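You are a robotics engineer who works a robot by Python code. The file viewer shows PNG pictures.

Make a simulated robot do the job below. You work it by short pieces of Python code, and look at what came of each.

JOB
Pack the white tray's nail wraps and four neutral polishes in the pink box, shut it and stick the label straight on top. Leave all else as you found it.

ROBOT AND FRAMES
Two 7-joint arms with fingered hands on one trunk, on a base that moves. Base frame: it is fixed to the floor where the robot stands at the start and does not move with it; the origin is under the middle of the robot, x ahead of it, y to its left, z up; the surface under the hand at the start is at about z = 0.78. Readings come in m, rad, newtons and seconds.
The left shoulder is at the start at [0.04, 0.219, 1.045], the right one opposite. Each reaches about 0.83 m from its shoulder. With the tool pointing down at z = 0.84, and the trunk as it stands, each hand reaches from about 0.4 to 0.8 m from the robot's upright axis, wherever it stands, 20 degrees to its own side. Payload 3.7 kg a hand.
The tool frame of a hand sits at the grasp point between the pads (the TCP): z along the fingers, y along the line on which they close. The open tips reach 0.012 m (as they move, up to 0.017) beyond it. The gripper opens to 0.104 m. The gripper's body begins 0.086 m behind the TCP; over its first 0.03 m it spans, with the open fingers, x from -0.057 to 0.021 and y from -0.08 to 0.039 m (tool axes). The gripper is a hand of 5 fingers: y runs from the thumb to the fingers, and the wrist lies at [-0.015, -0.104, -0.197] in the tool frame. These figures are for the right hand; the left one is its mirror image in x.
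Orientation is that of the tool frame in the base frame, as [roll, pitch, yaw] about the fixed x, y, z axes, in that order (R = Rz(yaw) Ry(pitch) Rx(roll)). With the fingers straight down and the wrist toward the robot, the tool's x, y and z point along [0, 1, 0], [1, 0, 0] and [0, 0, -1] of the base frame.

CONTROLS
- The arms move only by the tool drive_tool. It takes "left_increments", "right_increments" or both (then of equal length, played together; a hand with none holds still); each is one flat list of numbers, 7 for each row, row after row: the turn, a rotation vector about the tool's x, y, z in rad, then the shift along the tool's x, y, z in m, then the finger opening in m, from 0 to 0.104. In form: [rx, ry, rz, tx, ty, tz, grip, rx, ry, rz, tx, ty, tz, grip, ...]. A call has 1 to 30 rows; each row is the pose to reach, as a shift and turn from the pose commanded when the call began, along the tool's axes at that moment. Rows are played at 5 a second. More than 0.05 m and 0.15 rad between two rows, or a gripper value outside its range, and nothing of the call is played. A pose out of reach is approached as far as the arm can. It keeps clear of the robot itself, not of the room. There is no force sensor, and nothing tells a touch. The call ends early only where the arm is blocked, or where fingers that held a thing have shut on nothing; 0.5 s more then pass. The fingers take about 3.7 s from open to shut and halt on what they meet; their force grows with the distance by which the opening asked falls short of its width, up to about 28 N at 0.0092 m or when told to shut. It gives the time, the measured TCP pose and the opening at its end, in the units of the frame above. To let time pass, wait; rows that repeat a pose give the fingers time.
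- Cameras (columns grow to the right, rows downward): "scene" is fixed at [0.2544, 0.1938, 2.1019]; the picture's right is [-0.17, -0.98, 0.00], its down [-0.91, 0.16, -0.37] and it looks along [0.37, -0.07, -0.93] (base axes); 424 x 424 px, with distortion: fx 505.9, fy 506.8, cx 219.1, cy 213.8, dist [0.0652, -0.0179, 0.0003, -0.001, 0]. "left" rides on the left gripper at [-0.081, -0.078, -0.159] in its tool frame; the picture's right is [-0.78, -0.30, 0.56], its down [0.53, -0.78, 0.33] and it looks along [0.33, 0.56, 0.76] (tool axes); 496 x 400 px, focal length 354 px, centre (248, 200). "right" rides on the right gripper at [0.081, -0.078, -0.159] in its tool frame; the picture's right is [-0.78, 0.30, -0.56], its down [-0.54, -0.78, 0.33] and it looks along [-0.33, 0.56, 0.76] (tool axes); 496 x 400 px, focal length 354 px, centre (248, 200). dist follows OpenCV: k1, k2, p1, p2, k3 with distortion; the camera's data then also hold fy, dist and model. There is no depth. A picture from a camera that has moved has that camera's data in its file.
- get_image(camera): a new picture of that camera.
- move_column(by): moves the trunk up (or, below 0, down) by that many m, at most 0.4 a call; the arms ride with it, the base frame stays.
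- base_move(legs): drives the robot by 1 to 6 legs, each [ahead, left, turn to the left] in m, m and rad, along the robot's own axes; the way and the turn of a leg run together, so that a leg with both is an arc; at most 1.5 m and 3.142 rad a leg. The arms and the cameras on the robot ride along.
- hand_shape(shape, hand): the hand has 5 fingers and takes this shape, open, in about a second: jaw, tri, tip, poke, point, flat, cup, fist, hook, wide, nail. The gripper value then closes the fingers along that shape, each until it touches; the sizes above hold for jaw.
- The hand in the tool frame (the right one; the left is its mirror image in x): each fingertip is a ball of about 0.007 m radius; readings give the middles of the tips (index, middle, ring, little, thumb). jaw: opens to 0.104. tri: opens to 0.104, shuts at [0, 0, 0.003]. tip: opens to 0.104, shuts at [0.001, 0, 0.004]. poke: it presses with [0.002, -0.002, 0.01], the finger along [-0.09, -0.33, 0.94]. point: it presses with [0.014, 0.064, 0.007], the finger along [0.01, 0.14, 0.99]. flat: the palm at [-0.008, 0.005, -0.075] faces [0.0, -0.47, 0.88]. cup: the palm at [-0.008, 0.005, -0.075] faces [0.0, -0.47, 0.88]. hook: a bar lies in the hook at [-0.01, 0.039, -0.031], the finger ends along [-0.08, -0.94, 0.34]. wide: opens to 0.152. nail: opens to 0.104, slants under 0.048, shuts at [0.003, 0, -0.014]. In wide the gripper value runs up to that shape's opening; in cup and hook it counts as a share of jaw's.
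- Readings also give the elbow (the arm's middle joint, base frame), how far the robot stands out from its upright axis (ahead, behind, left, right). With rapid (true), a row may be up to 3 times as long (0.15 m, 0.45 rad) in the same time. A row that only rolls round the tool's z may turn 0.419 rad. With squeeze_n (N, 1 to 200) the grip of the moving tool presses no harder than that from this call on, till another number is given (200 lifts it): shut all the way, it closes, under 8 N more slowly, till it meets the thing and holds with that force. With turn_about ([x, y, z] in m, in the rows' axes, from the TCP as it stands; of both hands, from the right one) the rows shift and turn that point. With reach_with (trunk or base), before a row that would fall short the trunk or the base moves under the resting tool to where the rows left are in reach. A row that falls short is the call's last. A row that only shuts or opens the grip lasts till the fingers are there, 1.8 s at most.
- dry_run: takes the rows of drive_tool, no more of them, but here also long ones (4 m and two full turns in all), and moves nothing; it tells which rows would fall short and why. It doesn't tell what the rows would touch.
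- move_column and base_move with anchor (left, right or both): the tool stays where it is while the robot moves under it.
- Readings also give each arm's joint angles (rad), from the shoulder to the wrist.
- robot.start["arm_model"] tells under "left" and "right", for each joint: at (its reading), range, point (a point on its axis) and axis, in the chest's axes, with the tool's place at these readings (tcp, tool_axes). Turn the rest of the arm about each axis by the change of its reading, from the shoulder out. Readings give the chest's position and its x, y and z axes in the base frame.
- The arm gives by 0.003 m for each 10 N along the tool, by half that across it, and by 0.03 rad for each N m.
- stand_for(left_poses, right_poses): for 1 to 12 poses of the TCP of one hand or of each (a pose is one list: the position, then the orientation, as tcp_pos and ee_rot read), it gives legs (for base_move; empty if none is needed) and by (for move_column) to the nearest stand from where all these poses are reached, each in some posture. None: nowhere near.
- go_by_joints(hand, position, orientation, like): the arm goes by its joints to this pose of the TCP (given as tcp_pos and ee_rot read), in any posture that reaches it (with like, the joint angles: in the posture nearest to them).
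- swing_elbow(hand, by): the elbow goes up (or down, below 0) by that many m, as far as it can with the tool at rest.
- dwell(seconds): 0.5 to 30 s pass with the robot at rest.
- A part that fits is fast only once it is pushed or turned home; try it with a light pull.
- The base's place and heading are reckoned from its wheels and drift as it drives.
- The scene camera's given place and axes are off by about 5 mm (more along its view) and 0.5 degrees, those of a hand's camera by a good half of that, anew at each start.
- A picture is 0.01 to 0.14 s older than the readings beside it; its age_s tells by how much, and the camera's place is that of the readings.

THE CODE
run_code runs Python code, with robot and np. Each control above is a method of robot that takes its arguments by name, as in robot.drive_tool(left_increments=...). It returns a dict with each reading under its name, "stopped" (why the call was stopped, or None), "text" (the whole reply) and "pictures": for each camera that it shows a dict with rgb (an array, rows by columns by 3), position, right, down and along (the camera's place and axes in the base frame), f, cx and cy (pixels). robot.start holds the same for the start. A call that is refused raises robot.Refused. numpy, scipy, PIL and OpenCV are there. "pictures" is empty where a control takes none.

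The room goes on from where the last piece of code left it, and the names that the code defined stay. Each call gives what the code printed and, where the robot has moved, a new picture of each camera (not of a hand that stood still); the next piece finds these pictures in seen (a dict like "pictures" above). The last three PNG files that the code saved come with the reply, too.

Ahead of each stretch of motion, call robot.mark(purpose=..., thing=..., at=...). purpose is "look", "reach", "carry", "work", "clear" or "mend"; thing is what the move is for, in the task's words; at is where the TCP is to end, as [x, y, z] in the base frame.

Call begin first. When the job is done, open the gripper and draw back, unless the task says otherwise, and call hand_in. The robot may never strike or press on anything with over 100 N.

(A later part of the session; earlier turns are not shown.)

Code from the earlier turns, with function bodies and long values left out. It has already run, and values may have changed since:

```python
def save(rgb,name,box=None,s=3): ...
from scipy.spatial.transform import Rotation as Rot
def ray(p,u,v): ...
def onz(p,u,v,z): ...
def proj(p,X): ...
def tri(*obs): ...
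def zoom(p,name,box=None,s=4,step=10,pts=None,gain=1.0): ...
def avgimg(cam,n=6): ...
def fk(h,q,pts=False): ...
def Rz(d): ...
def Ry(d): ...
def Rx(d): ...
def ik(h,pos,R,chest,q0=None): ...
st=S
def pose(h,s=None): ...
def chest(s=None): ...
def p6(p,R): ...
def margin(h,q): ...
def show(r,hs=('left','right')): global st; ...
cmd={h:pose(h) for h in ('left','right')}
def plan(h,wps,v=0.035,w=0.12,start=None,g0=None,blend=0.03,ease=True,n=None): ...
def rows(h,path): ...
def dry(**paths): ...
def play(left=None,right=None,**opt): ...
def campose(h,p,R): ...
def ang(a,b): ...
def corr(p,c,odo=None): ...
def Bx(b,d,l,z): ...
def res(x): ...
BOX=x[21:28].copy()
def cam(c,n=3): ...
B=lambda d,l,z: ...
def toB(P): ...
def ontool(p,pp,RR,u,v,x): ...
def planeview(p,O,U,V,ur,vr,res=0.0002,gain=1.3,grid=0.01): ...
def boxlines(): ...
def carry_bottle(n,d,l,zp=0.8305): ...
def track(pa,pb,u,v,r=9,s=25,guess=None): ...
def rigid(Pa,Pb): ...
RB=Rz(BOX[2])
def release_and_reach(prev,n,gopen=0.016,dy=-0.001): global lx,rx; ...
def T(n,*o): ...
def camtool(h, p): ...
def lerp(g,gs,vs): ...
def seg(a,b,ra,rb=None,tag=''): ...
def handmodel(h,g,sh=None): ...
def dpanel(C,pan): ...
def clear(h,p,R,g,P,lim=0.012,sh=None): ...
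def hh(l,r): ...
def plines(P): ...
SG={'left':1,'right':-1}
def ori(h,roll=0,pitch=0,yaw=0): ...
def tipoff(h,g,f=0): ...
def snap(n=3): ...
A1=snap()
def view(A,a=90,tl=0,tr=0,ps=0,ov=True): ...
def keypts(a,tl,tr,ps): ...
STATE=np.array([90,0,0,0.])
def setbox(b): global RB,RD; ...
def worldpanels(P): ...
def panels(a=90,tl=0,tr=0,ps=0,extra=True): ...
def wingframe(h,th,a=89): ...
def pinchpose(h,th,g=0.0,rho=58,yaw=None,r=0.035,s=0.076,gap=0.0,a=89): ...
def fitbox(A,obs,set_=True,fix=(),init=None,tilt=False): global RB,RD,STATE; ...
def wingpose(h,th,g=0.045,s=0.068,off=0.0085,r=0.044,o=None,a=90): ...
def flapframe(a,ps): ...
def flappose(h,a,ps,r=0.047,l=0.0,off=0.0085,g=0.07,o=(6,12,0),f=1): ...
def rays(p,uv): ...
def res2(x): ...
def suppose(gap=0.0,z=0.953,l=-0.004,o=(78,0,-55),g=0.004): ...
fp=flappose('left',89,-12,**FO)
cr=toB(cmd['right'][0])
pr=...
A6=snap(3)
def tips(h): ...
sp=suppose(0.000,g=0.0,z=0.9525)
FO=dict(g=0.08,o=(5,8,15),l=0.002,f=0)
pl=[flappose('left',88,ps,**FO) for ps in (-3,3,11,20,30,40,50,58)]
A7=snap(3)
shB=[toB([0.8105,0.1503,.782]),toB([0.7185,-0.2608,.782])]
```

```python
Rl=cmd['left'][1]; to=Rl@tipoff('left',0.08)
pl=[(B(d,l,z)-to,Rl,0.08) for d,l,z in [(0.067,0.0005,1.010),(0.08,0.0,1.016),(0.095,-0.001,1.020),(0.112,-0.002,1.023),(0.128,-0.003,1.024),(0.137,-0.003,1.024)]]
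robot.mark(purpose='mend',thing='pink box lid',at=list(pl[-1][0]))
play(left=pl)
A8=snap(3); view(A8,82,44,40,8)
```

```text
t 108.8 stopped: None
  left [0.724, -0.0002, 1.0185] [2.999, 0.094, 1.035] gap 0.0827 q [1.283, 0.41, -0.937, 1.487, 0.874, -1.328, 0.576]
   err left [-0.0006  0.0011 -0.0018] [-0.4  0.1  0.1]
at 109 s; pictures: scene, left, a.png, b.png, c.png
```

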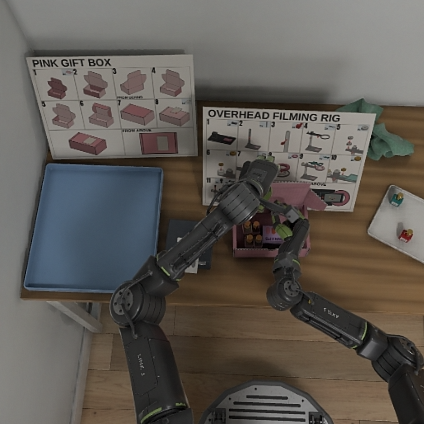

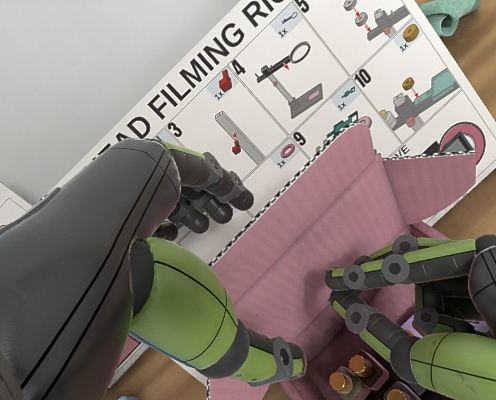

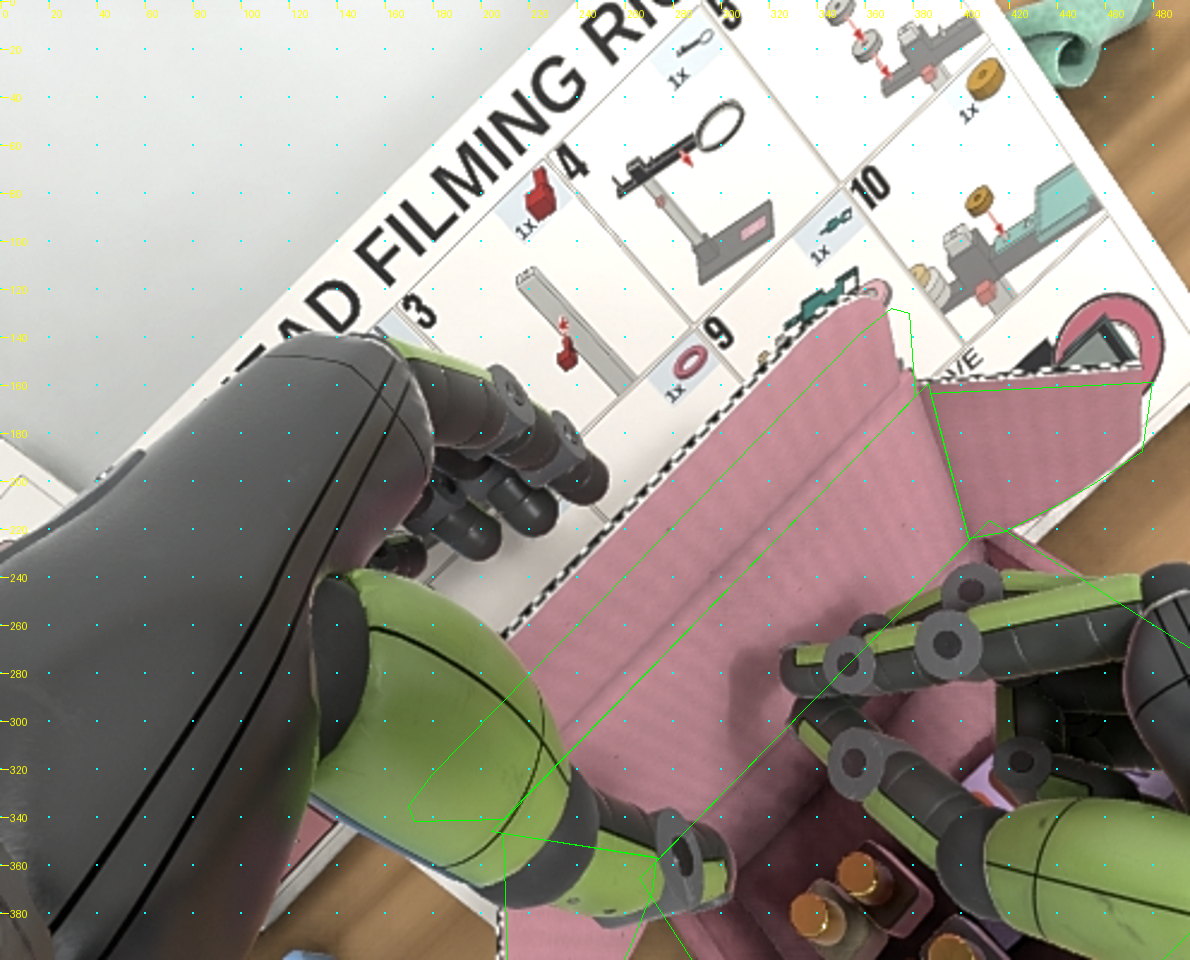

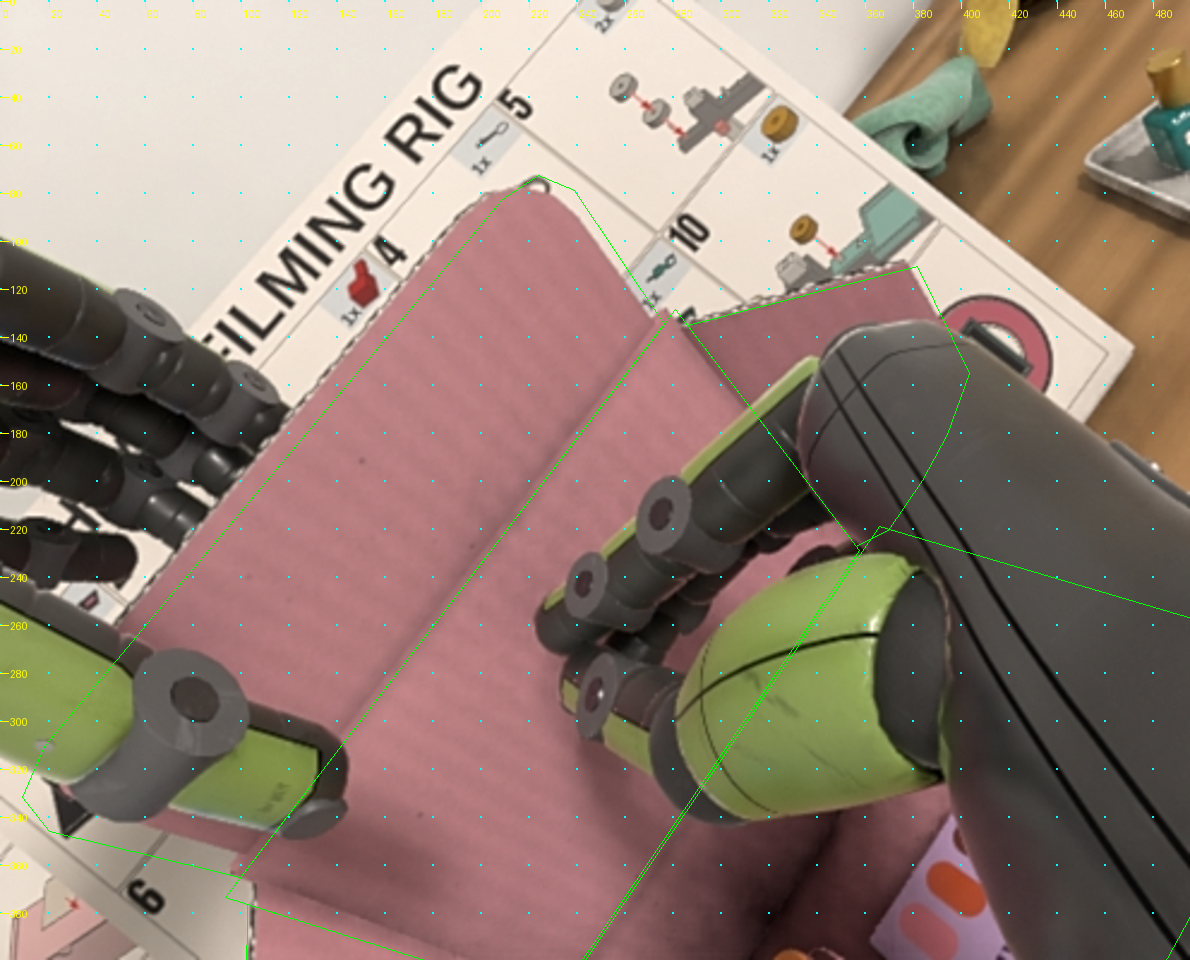

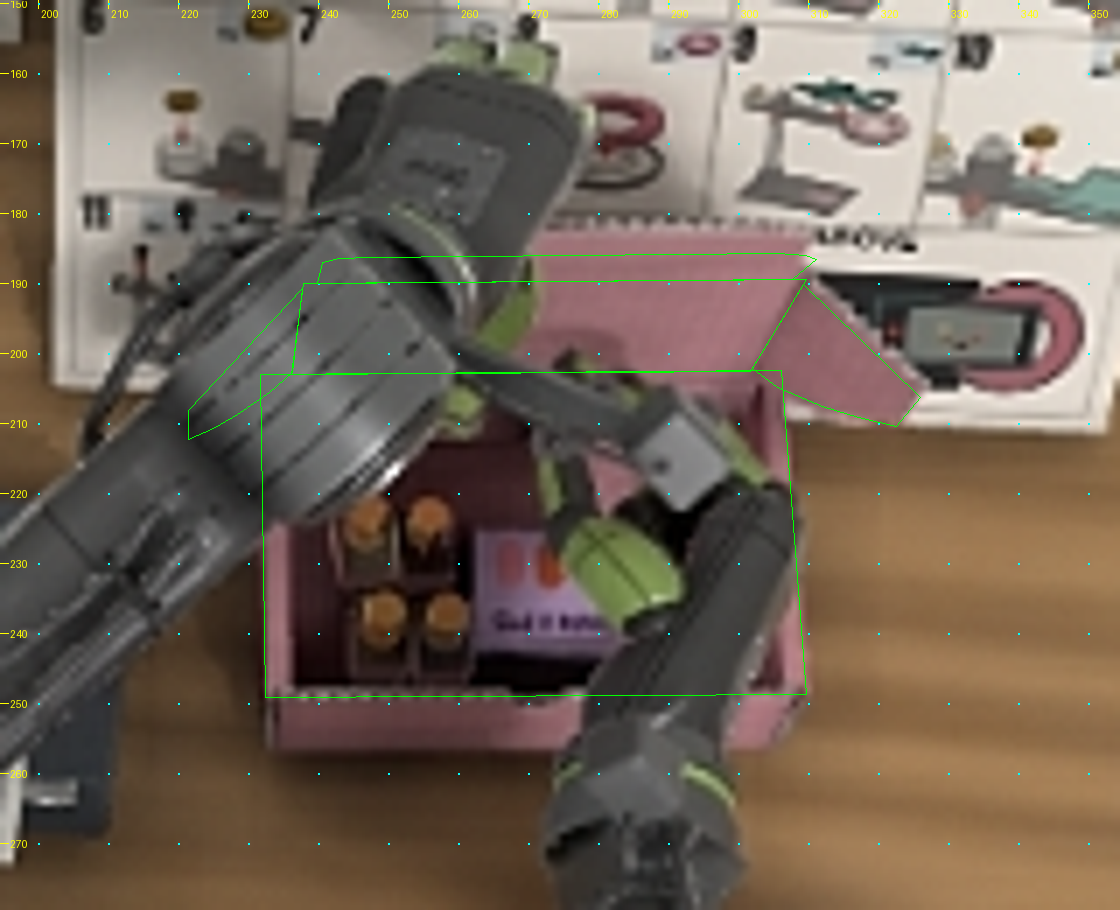

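```python
x8=fitbox(A8,[('l','wtopR',475,153),('l','wlowR',474,184),('l','lidR',380,155),('l','hingeR',403,224),('l','ftopL-ftopR',210,264),('l','ftopL-ftopR',335,134),('l','wrootL-wtopL',208,390),
 ('r','wtopR',377,109),('r','lidR',279,128),('r','lidL',96,364),('r','wrootL-wtopL',104.5,390),('r','ftopL-ftopR',52,256),('r','ftopL-ftopR',185,95),
 ('s','FbL',232,256.7),('s','FbR',305,256.7),('s','FtR',310,249),('s','FtL',232,249),('s','wtopR',326,204.5)],init=[83,44,39,3])
T('speck flap',(A8['left'],276.7,219.3),(A8['right'],150.3,191.7))
print(tips('right'),tips('left')); print([toB([0.8105,0.1503,.782]),toB([0.7185,-0.2608,.782])])
```

```text
fit [ 0.6285 -0.005  -9.8839 84.0418 46.2024 39.3611  2.9576 -0.     -0.    ] res [ 0.3  0.6 -0.1  0.1  0.8 -0.3  0.6  0.1  0.3 -0.4  0.3 -0.3 -0.8 -1.2
 -1.  -2.5  0.6 -2.   0.6 -0.5  0.  -0.2  0.7 -0.3 -0.3 -0.5  0.7 -0.4
  0.5  0.1]
speck flap [ 0.1105 -0.007   1.014 ] [0.0, 0.0]
[[ 0.084  -0.0046  0.9605]
 [ 0.0826 -0.0069  0.9436]
 [ 0.02   -0.0332  0.9426]
 [ 0.012  -0.0358  0.9312]
 [ 0.0773  0.0021  0.9511]] [[ 0.1349 -0.0006  1.0216]
 [ 0.1402  0.0147  1.0201]
 [ 0.1481  0.0308  1.023 ]
 [ 0.1486  0.0466  1.0357]
 [ 0.0487  0.0371  1.009 ]]
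[array([0.1526, 0.1842, 0.782 ]), array([ 0.1326, -0.2365,  0.782 ])]
at 109 s; pictures: none, as the robot has not moved
```

```python
BOX8=BOX[:3].copy(); a0=84
RO={'left':25,'right':30}
def wp(h,th,a=84,off=0.0085,r=None,s=0.086,pitch=8):
    r=r or np.interp(th,[42,97],[0.045,0.0395])
    return wingpose(h,th,0.06,s=s,off=off,r=r,o=(RO[h],pitch,np.interp(th,[42,97],[-12,0])),a=a)
el=wp('left',46,off=0.014); er=wp('right',39,off=0.014); print(toB(el[0]),toB(er[0]))
cl=toB(cmd['left'][0]); cr=toB(cmd['right'][0]); print(cl,cr)
bl=toB(el[0]); br=toB(er[0])
pl=plan('left',[(B(0.092,0.12,1.012),ori('left',18,8,0),0.07),(B(bl[0]+0.008,bl[1]+0.008,0.96),el[1],0.06),el],blend=0.025,n=14)
pr=plan('right',[(B(0.03,-0.05,0.945),ori('right',60,3,-38),0.02),(B(0.015,-0.15,0.937),ori('right',38,6,-18),0.05),(B(br[0]+0.002,br[1]-0.024,br[2]),er[1],0.06),er],blend=0.02,n=14)
for a,b in zip(pl,pr): print(hh(a,b),'|',clear('left',*a,panels(84,46,39,3),0.012),'|',clear('right',*b,panels(84,46,39,3),0.012))
print(max(Rot.from_matrix(a[1].T@b[1]).magnitude() for a,b in zip(pr,pr[1:])))
L=[];Rr=[]
for th,a in [(46,84),(60,84),(80,84),(97,84),(97,70),(96,55),(95,45),(94,35)]:
    L.append(wp('left',th,a)); Rr.append(wp('right',th,a))
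    print(th,a,hh(L[-1],Rr[-1]),'|',clear('left',*L[-1],panels(a,th,th,3),0.01),'|',clear('right',*Rr[-1],panels(a,th,th,3),0.01))
dry(left=pl+L,right=pr+Rr)
```

```text
[0.0595 0.1265 0.9324] [ 0.064  -0.1308  0.931 ]
[0.0941 0.0202 1.0203] [ 0.0788 -0.0069  0.9525]
(54, 'tht', 'thm') |  | 
(70, 'tht', 'tht') |  | 
(86, 'tht', 'tht') |  | 
(104, 'tht', 'tht') |  | 
(125, 'tht', 'tht') |  | 
(147, 'cam', 'cam') |  | 
(166, 'cam', 'cam') |  | 
(182, 'cam', 'cam') |  | 
(195, 'cam', 'cam') |  | 
(207, 'cam', 'cam') |  | 
(207, 'cam', 'cam') |  | 
(195, 'cam', 'cam') |  | 
(177, 'cam', 'cam') | wl/f0t:8.6 | 
(164, 'cam', 'cam') | wl/f0t:5.5 | wr/f0t:5.5
0.09545557527973995
46 84 (155, 'cam', 'cam') | wl/f0t:-0 wl/f0m:7.5 wl/f1t:8.4 | wr/f0t:-0 wr/f0m:8.2 wr/f1t:8.4
60 84 (155, 'cam', 'cam') | wl/f0t:-0 wl/f0m:7.9 | wr/f0t:-0 wr/f0m:8.8
80 84 (151, 'cam', 'cam') | wl/f0t:-0 wl/f0m:7.2 | wr/f0t:-0 wr/f0m:8.3
97 84 (147, 'cam', 'cam') | wl/f0t:-0 wl/f0m:5.5 | wr/f0t:-0 wr/f0m:6.7
97 70 (147, 'cam', 'cam') | wl/f0t:-0 wl/f0m:5.1 | wr/f0t:-0 wr/f0m:6.3
96 55 (147, 'cam', 'cam') | wl/f0t:-0 wl/f0m:5 wl/f0p:9.3 | wr/f0t:0 wr/f0m:6.2
95 45 (148, 'cam', 'cam') | wl/f0t:-0 wl/f0m:5.1 wl/f0p:9.5 | wr/f0t:-0 wr/f0m:6.3
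94 35 (148, 'cam', 'cam') | wl/f0t:-0 block/f3t:3.4 wl/f0m:5.2 sl/f1t:7.5 sl/f0t:8 wl/f0p:9.8 | wr/f0t:-0 wr/f0m:6.5 sr/f1t:6.7 sr/f0t:8
every row is in reach
left fingertips at the last pose, as now bent (base frame): [[0.688, 0.081, 0.87], [0.69, 0.096, 0.863], [0.693, 0.113, 0.859], [0.691, 0.132, 0.866], [0.595, 0.096, 0.856]]
right fingertips at the last pose, as now bent (base frame): [[0.611, -0.095, 0.866], [0.61, -0.11, 0.857], [0.585, -0.15, 0.904], [0.581, -0.163, 0.903], [0.601, -0.101, 0.862]]
at 109 s; pictures: scene
```

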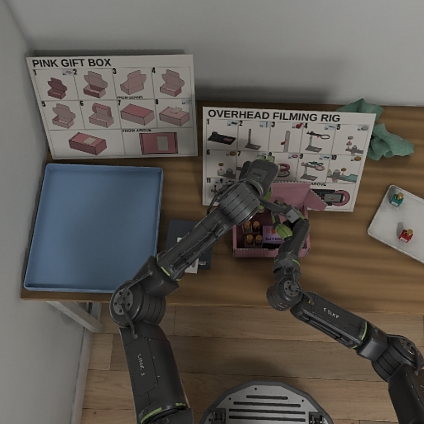

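```python
robot.mark(purpose='reach',thing='pink box lid wings',at=list(er[0]))
play(left=pl,right=pr)
A9=snap(2)
ths=[(50,46),(59,57),(69,68),(79,79),(89,89),(97,97),(100,100)]
robot.mark(purpose='work',thing='pink box lid wings',at=list(wp('right',100)[0]))
play(left=[wp('left',t) for t,_ in ths],right=[wp('right',t) for _,t in ths])
A10=snap(3); view(A10,84,95,95,3); print(st['left_fingertips'],st['right_fingertips']); print(tips('left')[0],tips('right')[0])
```

```text
t 112.3 stopped: None
  left [0.7074, 0.1094, 0.9315] [3.006, 0.436, 1.593] gap 0.0599 q [0.855, 0.724, -0.782, 1.859, 0.593, -1.232, 1.243]
  right [0.6675, -0.1451, 0.9322] [2.996, -0.519, 1.195] gap 0.0591 q [1.117, 0.677, -1.168, 1.778, 0.611, -1.058, 1.508]
   err left [-0.0014  0.     -0.0009] [ 0.   0.2 -0.1]
   err right [-0.0016 -0.0003  0.0012] [-0.4 -0.2  0.2]
t 114.2 stopped: None
  left [0.6857, 0.0831, 0.9289] [3.003, 0.434, 1.405] gap 0.0606 q [0.873, 0.733, -0.82, 1.874, 0.71, -1.148, 1.112]
  right [0.6524, -0.107, 0.9297] [2.998, -0.521, 1.403] gap 0.0595 q [1.126, 0.674, -1.187, 1.787, 0.747, -0.951, 1.33]
   err left [-0.0002  0.0023 -0.0016] [0.1 0.  0.4]
   err right [-0.0007  0.0003  0.0011] [-0.2 -0.2  0.2]
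[[-0.0057, 0.0381, 0.0045], [0.0107, 0.0367, 0.0043], [0.0273, 0.0381, 0.0003], [0.0414, 0.0359, -0.0115], [0.0001, -0.0377, 0.0033]] [[0.0086, 0.0359, 0.0044], [-0.008, 0.0365, 0.0045], [-0.024, -0.0064, -0.0552], [-0.0368, -0.0081, -0.0611], [0.0001, -0.0379, 0.0027]]
[0.0796 0.092  0.932 ] [ 0.0772 -0.0891  0.9347]
at 114 s; pictures: scene, right, left, a.png, b.png, c.png
```

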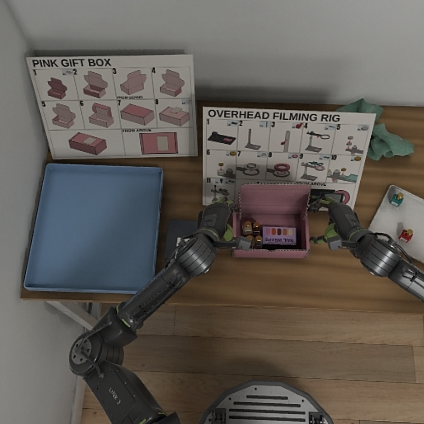

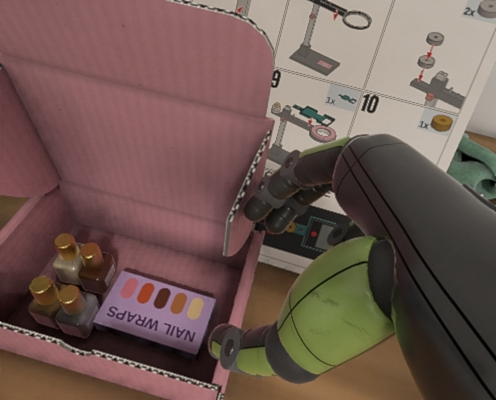

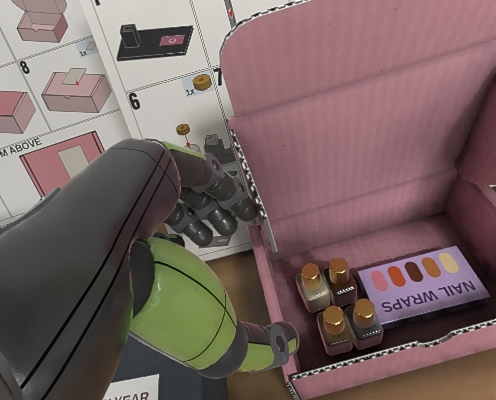

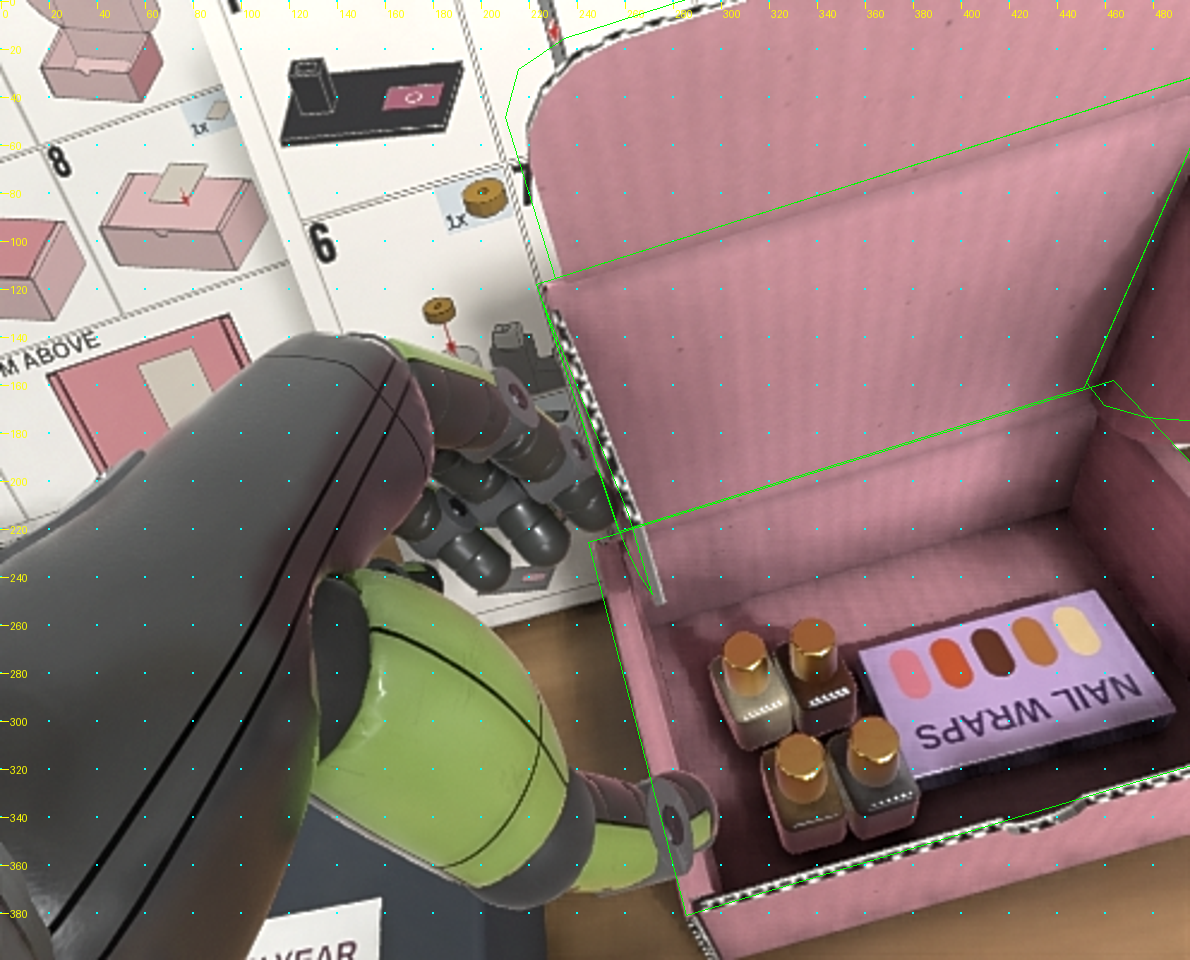

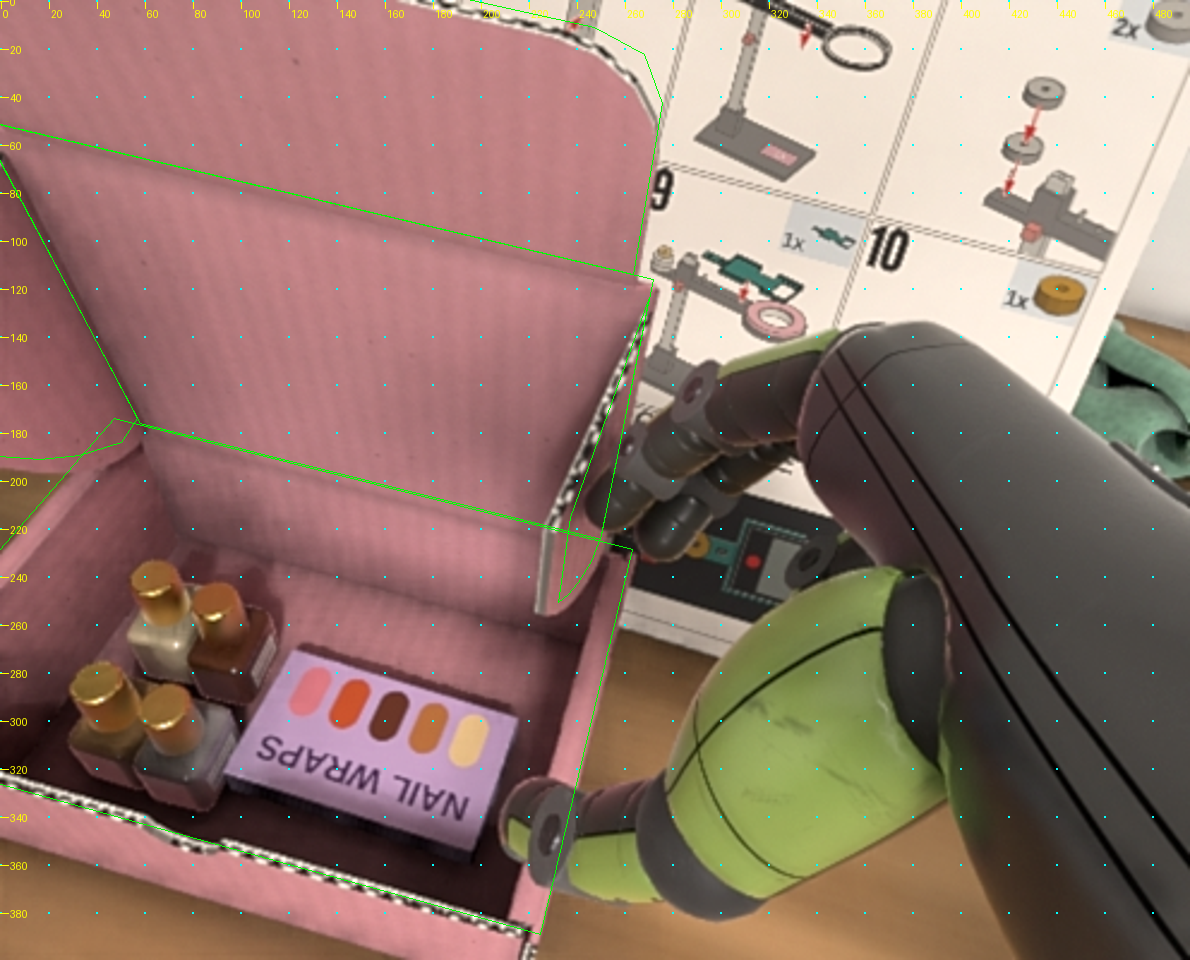

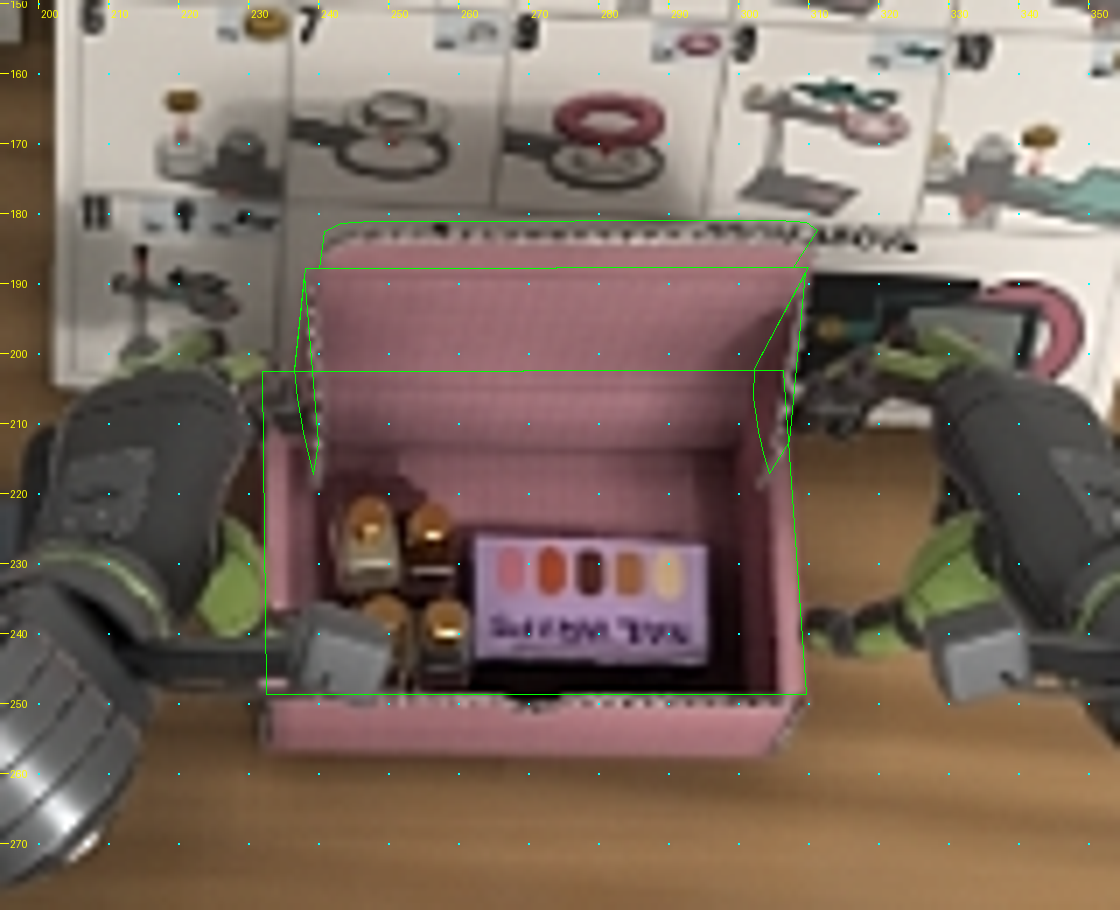

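```python
x10=fitbox(A10,[('l','wtopL',266,218),('l','wlowL',275,251),('l','lidL',227,117),('l','wlowR',496,185),('l','hingeR',457,172),('l','iBR',446,211),('l','FiL',289,374),('l','notchL',416,340),('l','notchR',451,333),
 ('r','wtopR',229,220),('r','wlowR',224.5,254),('r','lidR',273,119),('r','hingeL',58,184),('r','FiR',220,385),('r','notchL',59,340),('r','notchR',93,351),
 ('s','FbL',232,257.5),('s','FbR',305,257.5),('s','FtR',310,249.5),('s','FtL',231.7,249.5)][:3]+[('l','hingeR',457,172),('l','iBR',446,211),('l','FiL',289,374),('l','notchL',416,340),('l','notchR',451,333),
 ('r','wtopR',229,220),('r','wlowR',224.5,254),('r','lidR',273,119),('r','hingeL',58,184),('r','FiR',220,385),('r','notchL',59,340),('r','notchR',93,351),
 ('s','FbL',232,257.5),('s','FbR',305,257.5),('s','FtR',310,249.5),('s','FtL',231.7,249.5)],init=[84,96,98,3],set_=False)
for n,a,b in [('notchL',(416,340),(59,340)),('notchR',(451,333),(93,351)),('cap cream',(309.7,270),(64,240)),('cap grey',(363,306),(69.5,293)),('speck flap',(326,42.5),(123,25)),('pack BR',(456.5,245),(215,298))]: T(n,(A10['left'],*a),(A10['right'],*b))
BOXT=np.array([0.608,-0.001,-12.0]); L=[];Rr=[]
def boxat(a): f=np.clip((84-a)/(84-38),0,1); setbox(BOX8*(1-f)+BOXT*f)
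for a in (82,78,73,68,63,59,57):
    boxat(a); L.append(wp('left',100,a)); Rr.append(wp('right',100,a))
robot.mark(purpose='work',thing='pink box lid',at=list(Rr[-1][0]))
play(left=L,right=Rr)
A11=snap(3); view(A11,57,96,98,3); print(st['left_fingertips'],st['right_fingertips']); print(tips('left')[0],tips('right')[0])
```

```text
fit [  0.6257  -0.0045 -10.5846  83.4665  95.8526  99.756    3.      -0.0001
  -0.    ] res [-0.3 -0.4 -0.  -0.7 -0.7  1.1 -0.5 -4.3 -1.4 -0.1 -0.2  0.2  0.6  0.2
  2.3 -1.7 -0.3 -0.1  0.3  0.1  0.   0.6  0.3 -3.1  0.3  0.5 -1.8  0.1
 -0.4 -0.   0.  -0.5  0.9  0.5 -0.2  0.8  1.1 -0.2]
notchL [0.0017 0.012  0.8495] [0.0001, 0.0001]
notchR [ 0.0008 -0.0111  0.8471] [0.0006, 0.0006]
cap cream [0.0792 0.0586 0.8343] [0.0005, 0.0005]
cap grey [0.0387 0.0307 0.8329] [0.0003, 0.0003]
speck flap [0.1433 0.0141 0.9907] [0.004, 0.004]
pack BR [ 0.0788 -0.0737  0.8012] [0.0009, 0.0009]
t 116.0 stopped: None
  left [0.6434, 0.0869, 0.8991] [3.004, 0.436, 1.381] gap 0.0598 q [0.744, 0.796, -0.822, 2.007, 0.637, -1.108, 1.173]
  right [0.6079, -0.0984, 0.8982] [3.002, -0.524, 1.38] gap 0.0606 q [1.018, 0.737, -1.206, 1.957, 0.579, -0.981, 1.478]
   err left [-0.0013 -0.001  -0.0002] [0.  0.1 0.2]
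   err right [0.     0.001  0.0008] [ 0.  -0.   0.2]
[[-0.0061, 0.0372, 0.0037], [0.0107, 0.0367, 0.0043], [0.0273, 0.0381, 0.0003], [0.0414, 0.0359, -0.0115], [0.0001, -0.0377, 0.0033]] [[0.0085, 0.0366, 0.004], [-0.008, 0.0365, 0.0045], [-0.024, -0.0064, -0.0552], [-0.0368, -0.0081, -0.0611], [0.0001, -0.0379, 0.0027]]
[0.0465 0.0883 0.903 ] [ 0.0468 -0.0887  0.9034]
at 116 s; pictures: scene, right, left, a.png, b.png, c.png
```

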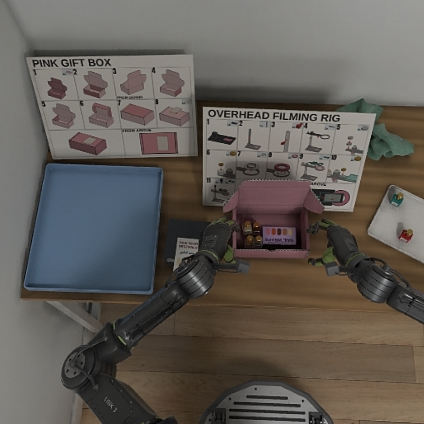

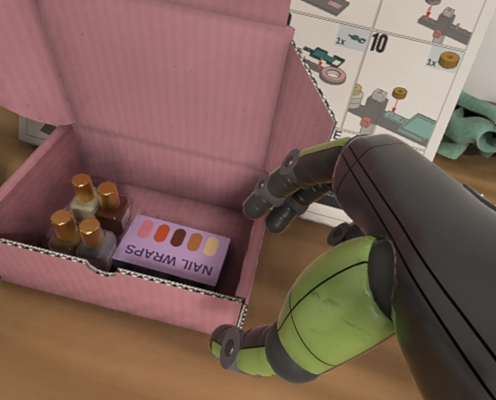

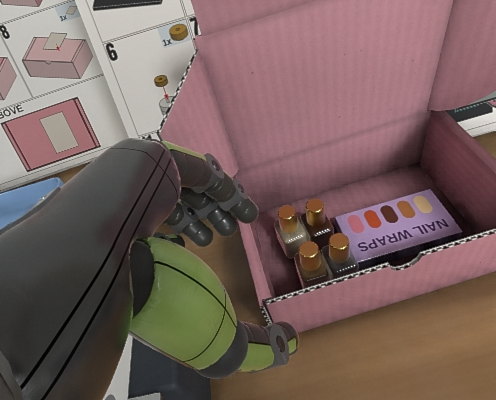

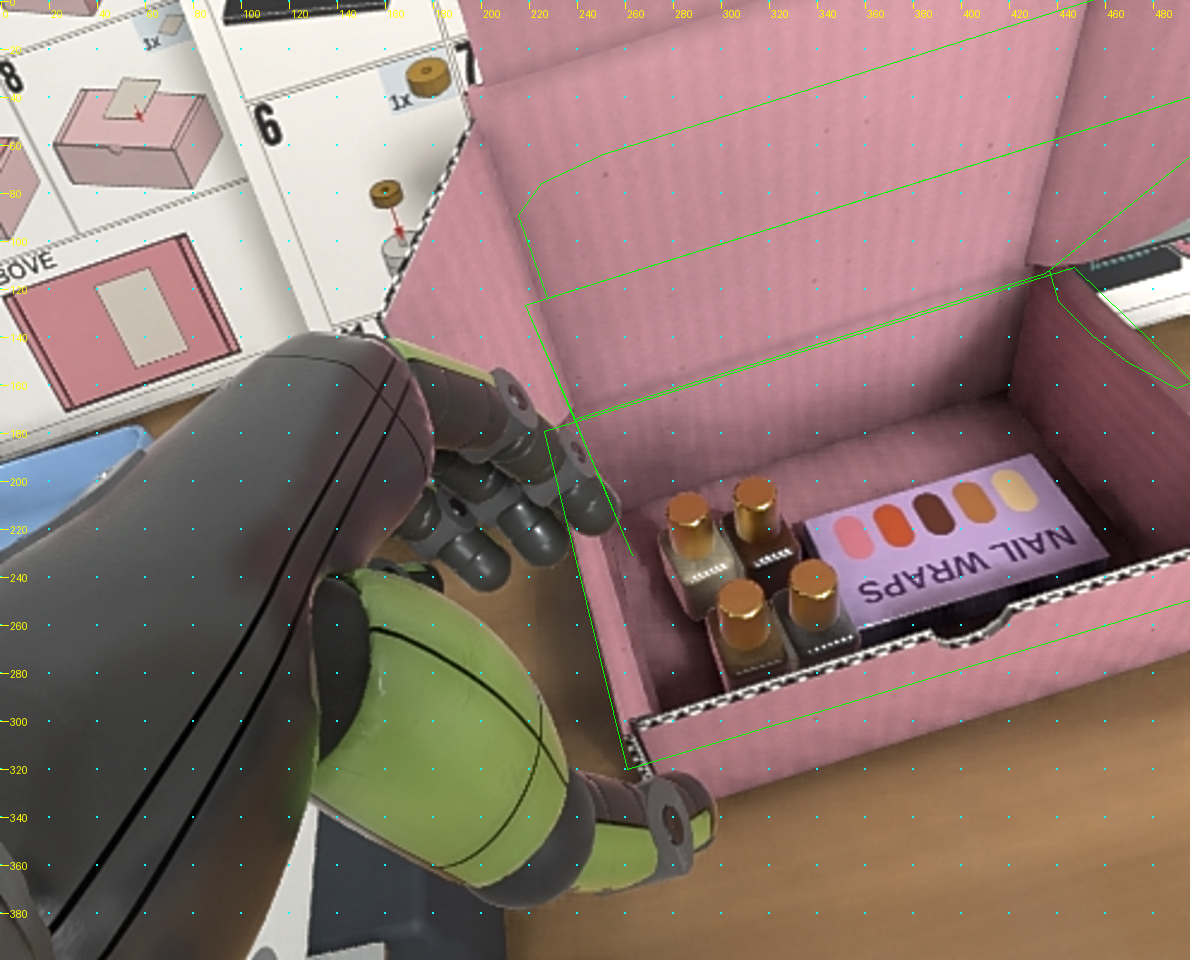

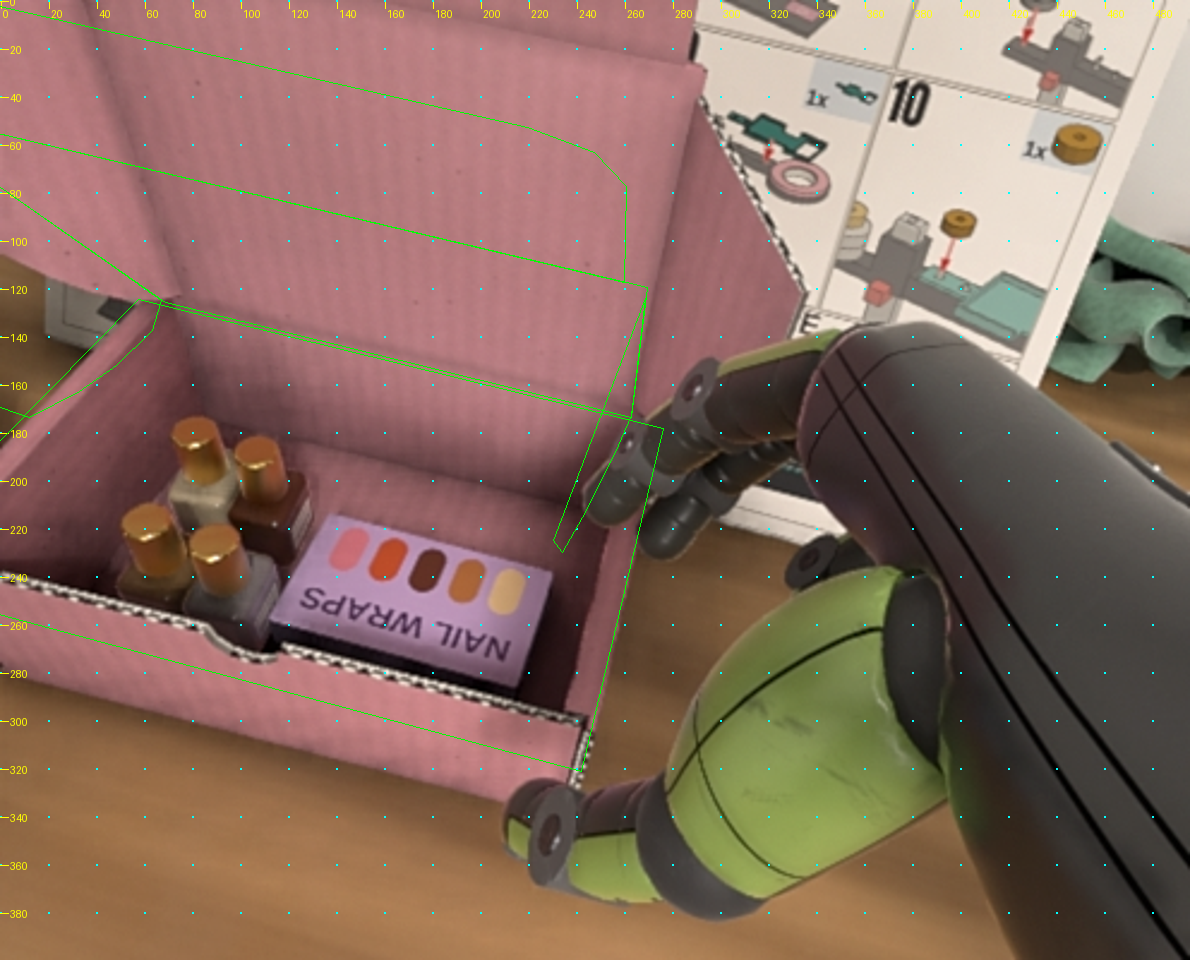

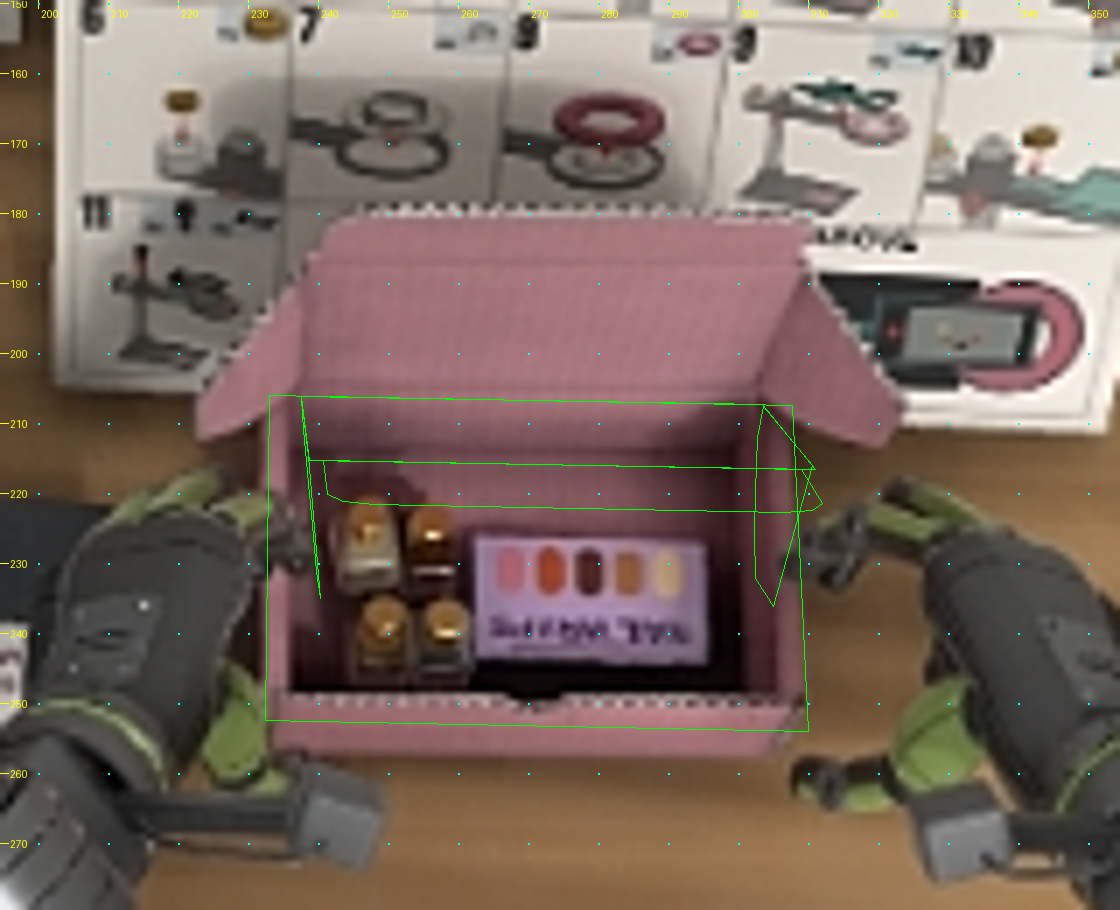

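```python
setbox(x10)
x11=fitbox(A11,[('l','wtopL',160,131),('l','lidL',195,36),('l','hingeR',428,112),('l','iBR',419,164),('l','FiL',264,299),('l','notchL',387,263),('l','notchR',420,255),
 ('r','wtopR',335,122),('r','lidR',294,27),('r','hingeL',75,124),('r','FiR',243,299),('r','notchL',85,261),('r','notchR',117,269),
 ('s','FbL',232,257.5),('s','FbR',305,257.5),('s','FtR',310,249.5),('s','wtopR',323.7,207),('s','wtopL',222.5,207.5),('s','wlowR',321,213)],init=[85,48,48,3])
def pinch2(h,th,a,g=0.0,rho=32,beta=0,s=0.087,r=0.033,gap=0.0):
    O,U,V,N=wingframe(h,th,a); A=np.radians
    z0=-(np.cos(A(rho))*U+np.sin(A(rho))*V); z=z0*np.cos(A(beta))-N*np.sin(A(beta)); y=N*np.cos(A(beta))+z0*np.sin(A(beta))
    R=RB@np.array([np.cross(y,z),y,z]).T; ty=tipoff(h,g)[1]
    return B(*(O+s*U+r*V+N*gap))-R@np.array([0,max(ty-0.0085,0),0.003]),R,g
a,tl,tr,_=STATE
print('open in place',clear('left',*cmd['left'],0.104,panels(a,tl,tr,3),0.015,'jaw'),'|',clear('left',*cmd['left'],0.104,panels(a,tl,tr,3),0.015,'tri'))
BOX11=BOX[:3].copy(); TH=dict(left=tl,right=tr)
q={h:st[h+'_joint angles'] for h in SG}
for f,aa in [(0,a),(.3,a),(.6,a),(1,a),(1,70),(1,58),(1,48),(1,43)]:
    o=[];w={}
    for h in SG:
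        th=TH[h]+f*(99-TH[h]); w[h]=pinch2(h,th,aa,beta=np.interp(th,[TH[h],99],[0,32])); q[h],e=ik(h,*w[h][:2],chest(),q[h]); o+=[round(e,3),margin(h,q[h]),clear(h,*w[h],panels(aa,th,th,3),0.008),'|']
    print(f,round(aa),hh(w['left'],w['right']),*o)
print([toB(cmd[h][0]) for h in SG],[toB(pinch2(h,TH[h],a,0.04,gap=.004)[0]) for h in SG])
```

```text
fit [  0.6244  -0.0051 -10.5738  86.0697  50.1473  50.3576   3.      -0.0003
  -0.    ] res [-0.6  0.9 -1.4  0.1  0.4 -2.2  0.5 -0.9 -1.1  0.4  0.2 -0.2  2.3 -2.
 -0.1 -0.7  0.2 -0.5 -1.1 -1.6  0.3 -0.2 -2.5 -1.2 -0.2 -0.5  0.4  0.
  1.3  1.   0.3  1.3  0.9  1.4  2.1 -0.4  0.2  0.6]
open in place wl/f1m:12.9 wl/f2t:13.2 wl/f1t:13.3 wl/f1p:13.6 wl/f2m:13.7 | wl/f1m:13.3 wl/f1p:13.7 wl/f1t:14.2
0 86 (63, 'cam', 'cam') 0.0 (0.42, 5) wl/f0t:-1.5 wl/f1t:-1.5 wl/f2t:-1.1 wl/tht:-1 wl/f0m:8 | 0.0 (0.44, 5) wr/f0t:-1.5 wr/f1t:-1.5 wr/tht:-1 wr/f2c:6.9 |
0.3 86 (78, 'cam', 'cam') 0.0 (0.29, 5) wl/f0t:-1.8 wl/f1t:-1.8 wl/tht:-1.1 wl/f2t:-0.9 wl/thm:5.9 | 0.0 (0.34, 5) wr/f0t:-1.8 wr/f1t:-1.8 wr/tht:-1.1 wr/thm:5.9 |
0.6 86 (82, 'wrist', 'wrist') 0.0 (0.21, 5) wl/f0t:-2.2 wl/f1t:-2.2 wl/tht:-1.4 wl/f2t:-0.8 wl/thm:3.3 | 0.0 (0.27, 5) wr/f0t:-2.2 wr/f1t:-2.2 wr/tht:-1.4 wr/thm:3.3 |
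1 86 (70, 'wrist', 'wrist') 0.0 (0.17, 5) wl/tht:-3.9 wl/f0t:-3.1 wl/f1t:-3.1 wl/f2t:-1 wl/thm:0.7 | 0.0 (0.24, 5) wr/tht:-3.9 wr/f0t:-3.1 wr/f1t:-3.1 wr/thm:0.7 |
1 70 (70, 'wrist', 'wrist') 0.0 (0.39, 5) wl/tht:-3.9 wl/f0t:-3.1 wl/f1t:-3.1 wl/f2t:-1 wl/thm:0.7 | 0.0 (0.28, 6) wr/tht:-3.9 wr/f0t:-3.1 wr/f1t:-3.1 wr/thm:0.7 |
1 58 (70, 'wrist', 'wrist') 0.0 (0.41, 6) wl/tht:-3.9 wl/f0t:-3.1 wl/f1t:-3.1 wl/f2t:-1 wl/thm:0.7 | 0.0 (0.12, 6) wr/tht:-3.9 wr/f0t:-3.1 wr/f1t:-3.1 wr/thm:0.7 |
1 48 (70, 'wrist', 'wrist') 0.0 (0.22, 6) sl/f3t:-6 wl/tht:-3.9 wl/f0t:-3.1 wl/f1t:-3.1 sl/f3m:-2 wl/f2t:-1 wl/thm:0.7 sl/f2t:5.9 front/f3m:6.4 sl/f2m:6.5 | 0.0 (0.01, 6) sr/f3c:-5.1 wr/tht:-3.9 wr/f0t:-3.1 wr/f1t:-3.1 front/f3c:-1.5 wr/thm:0.7 |
1 43 (70, 'wrist', 'wrist') 0.0 (0.1, 6) sl/f3t:-8.5 wl/tht:-3.9 wl/f0t:-3.1 wl/f1t:-3.1 sl/f3m:-2.4 sl/f2t:-2 wl/f2t:-1 sl/f2m:-0.4 wl/thm:0.7 front/f3m:6.5 block/palm:7 | 0.0 (0.01, 6) front/f3c:-7.3 sr/f3c:-7.2 wr/tht:-3.9 wr/f0t:-3.1 wr/f1t:-3.1 wr/thm:0.7 sr/f2c:3.6 front/f2c:6.7 |
[array([0.0029, 0.0952, 0.8993]), array([ 0.0011, -0.0957,  0.8974])] [array([0.0862, 0.098 , 0.9398]), array([ 0.0862, -0.0979,  0.9398])]
at 116 s; pictures: none, as the robot has not moved
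```

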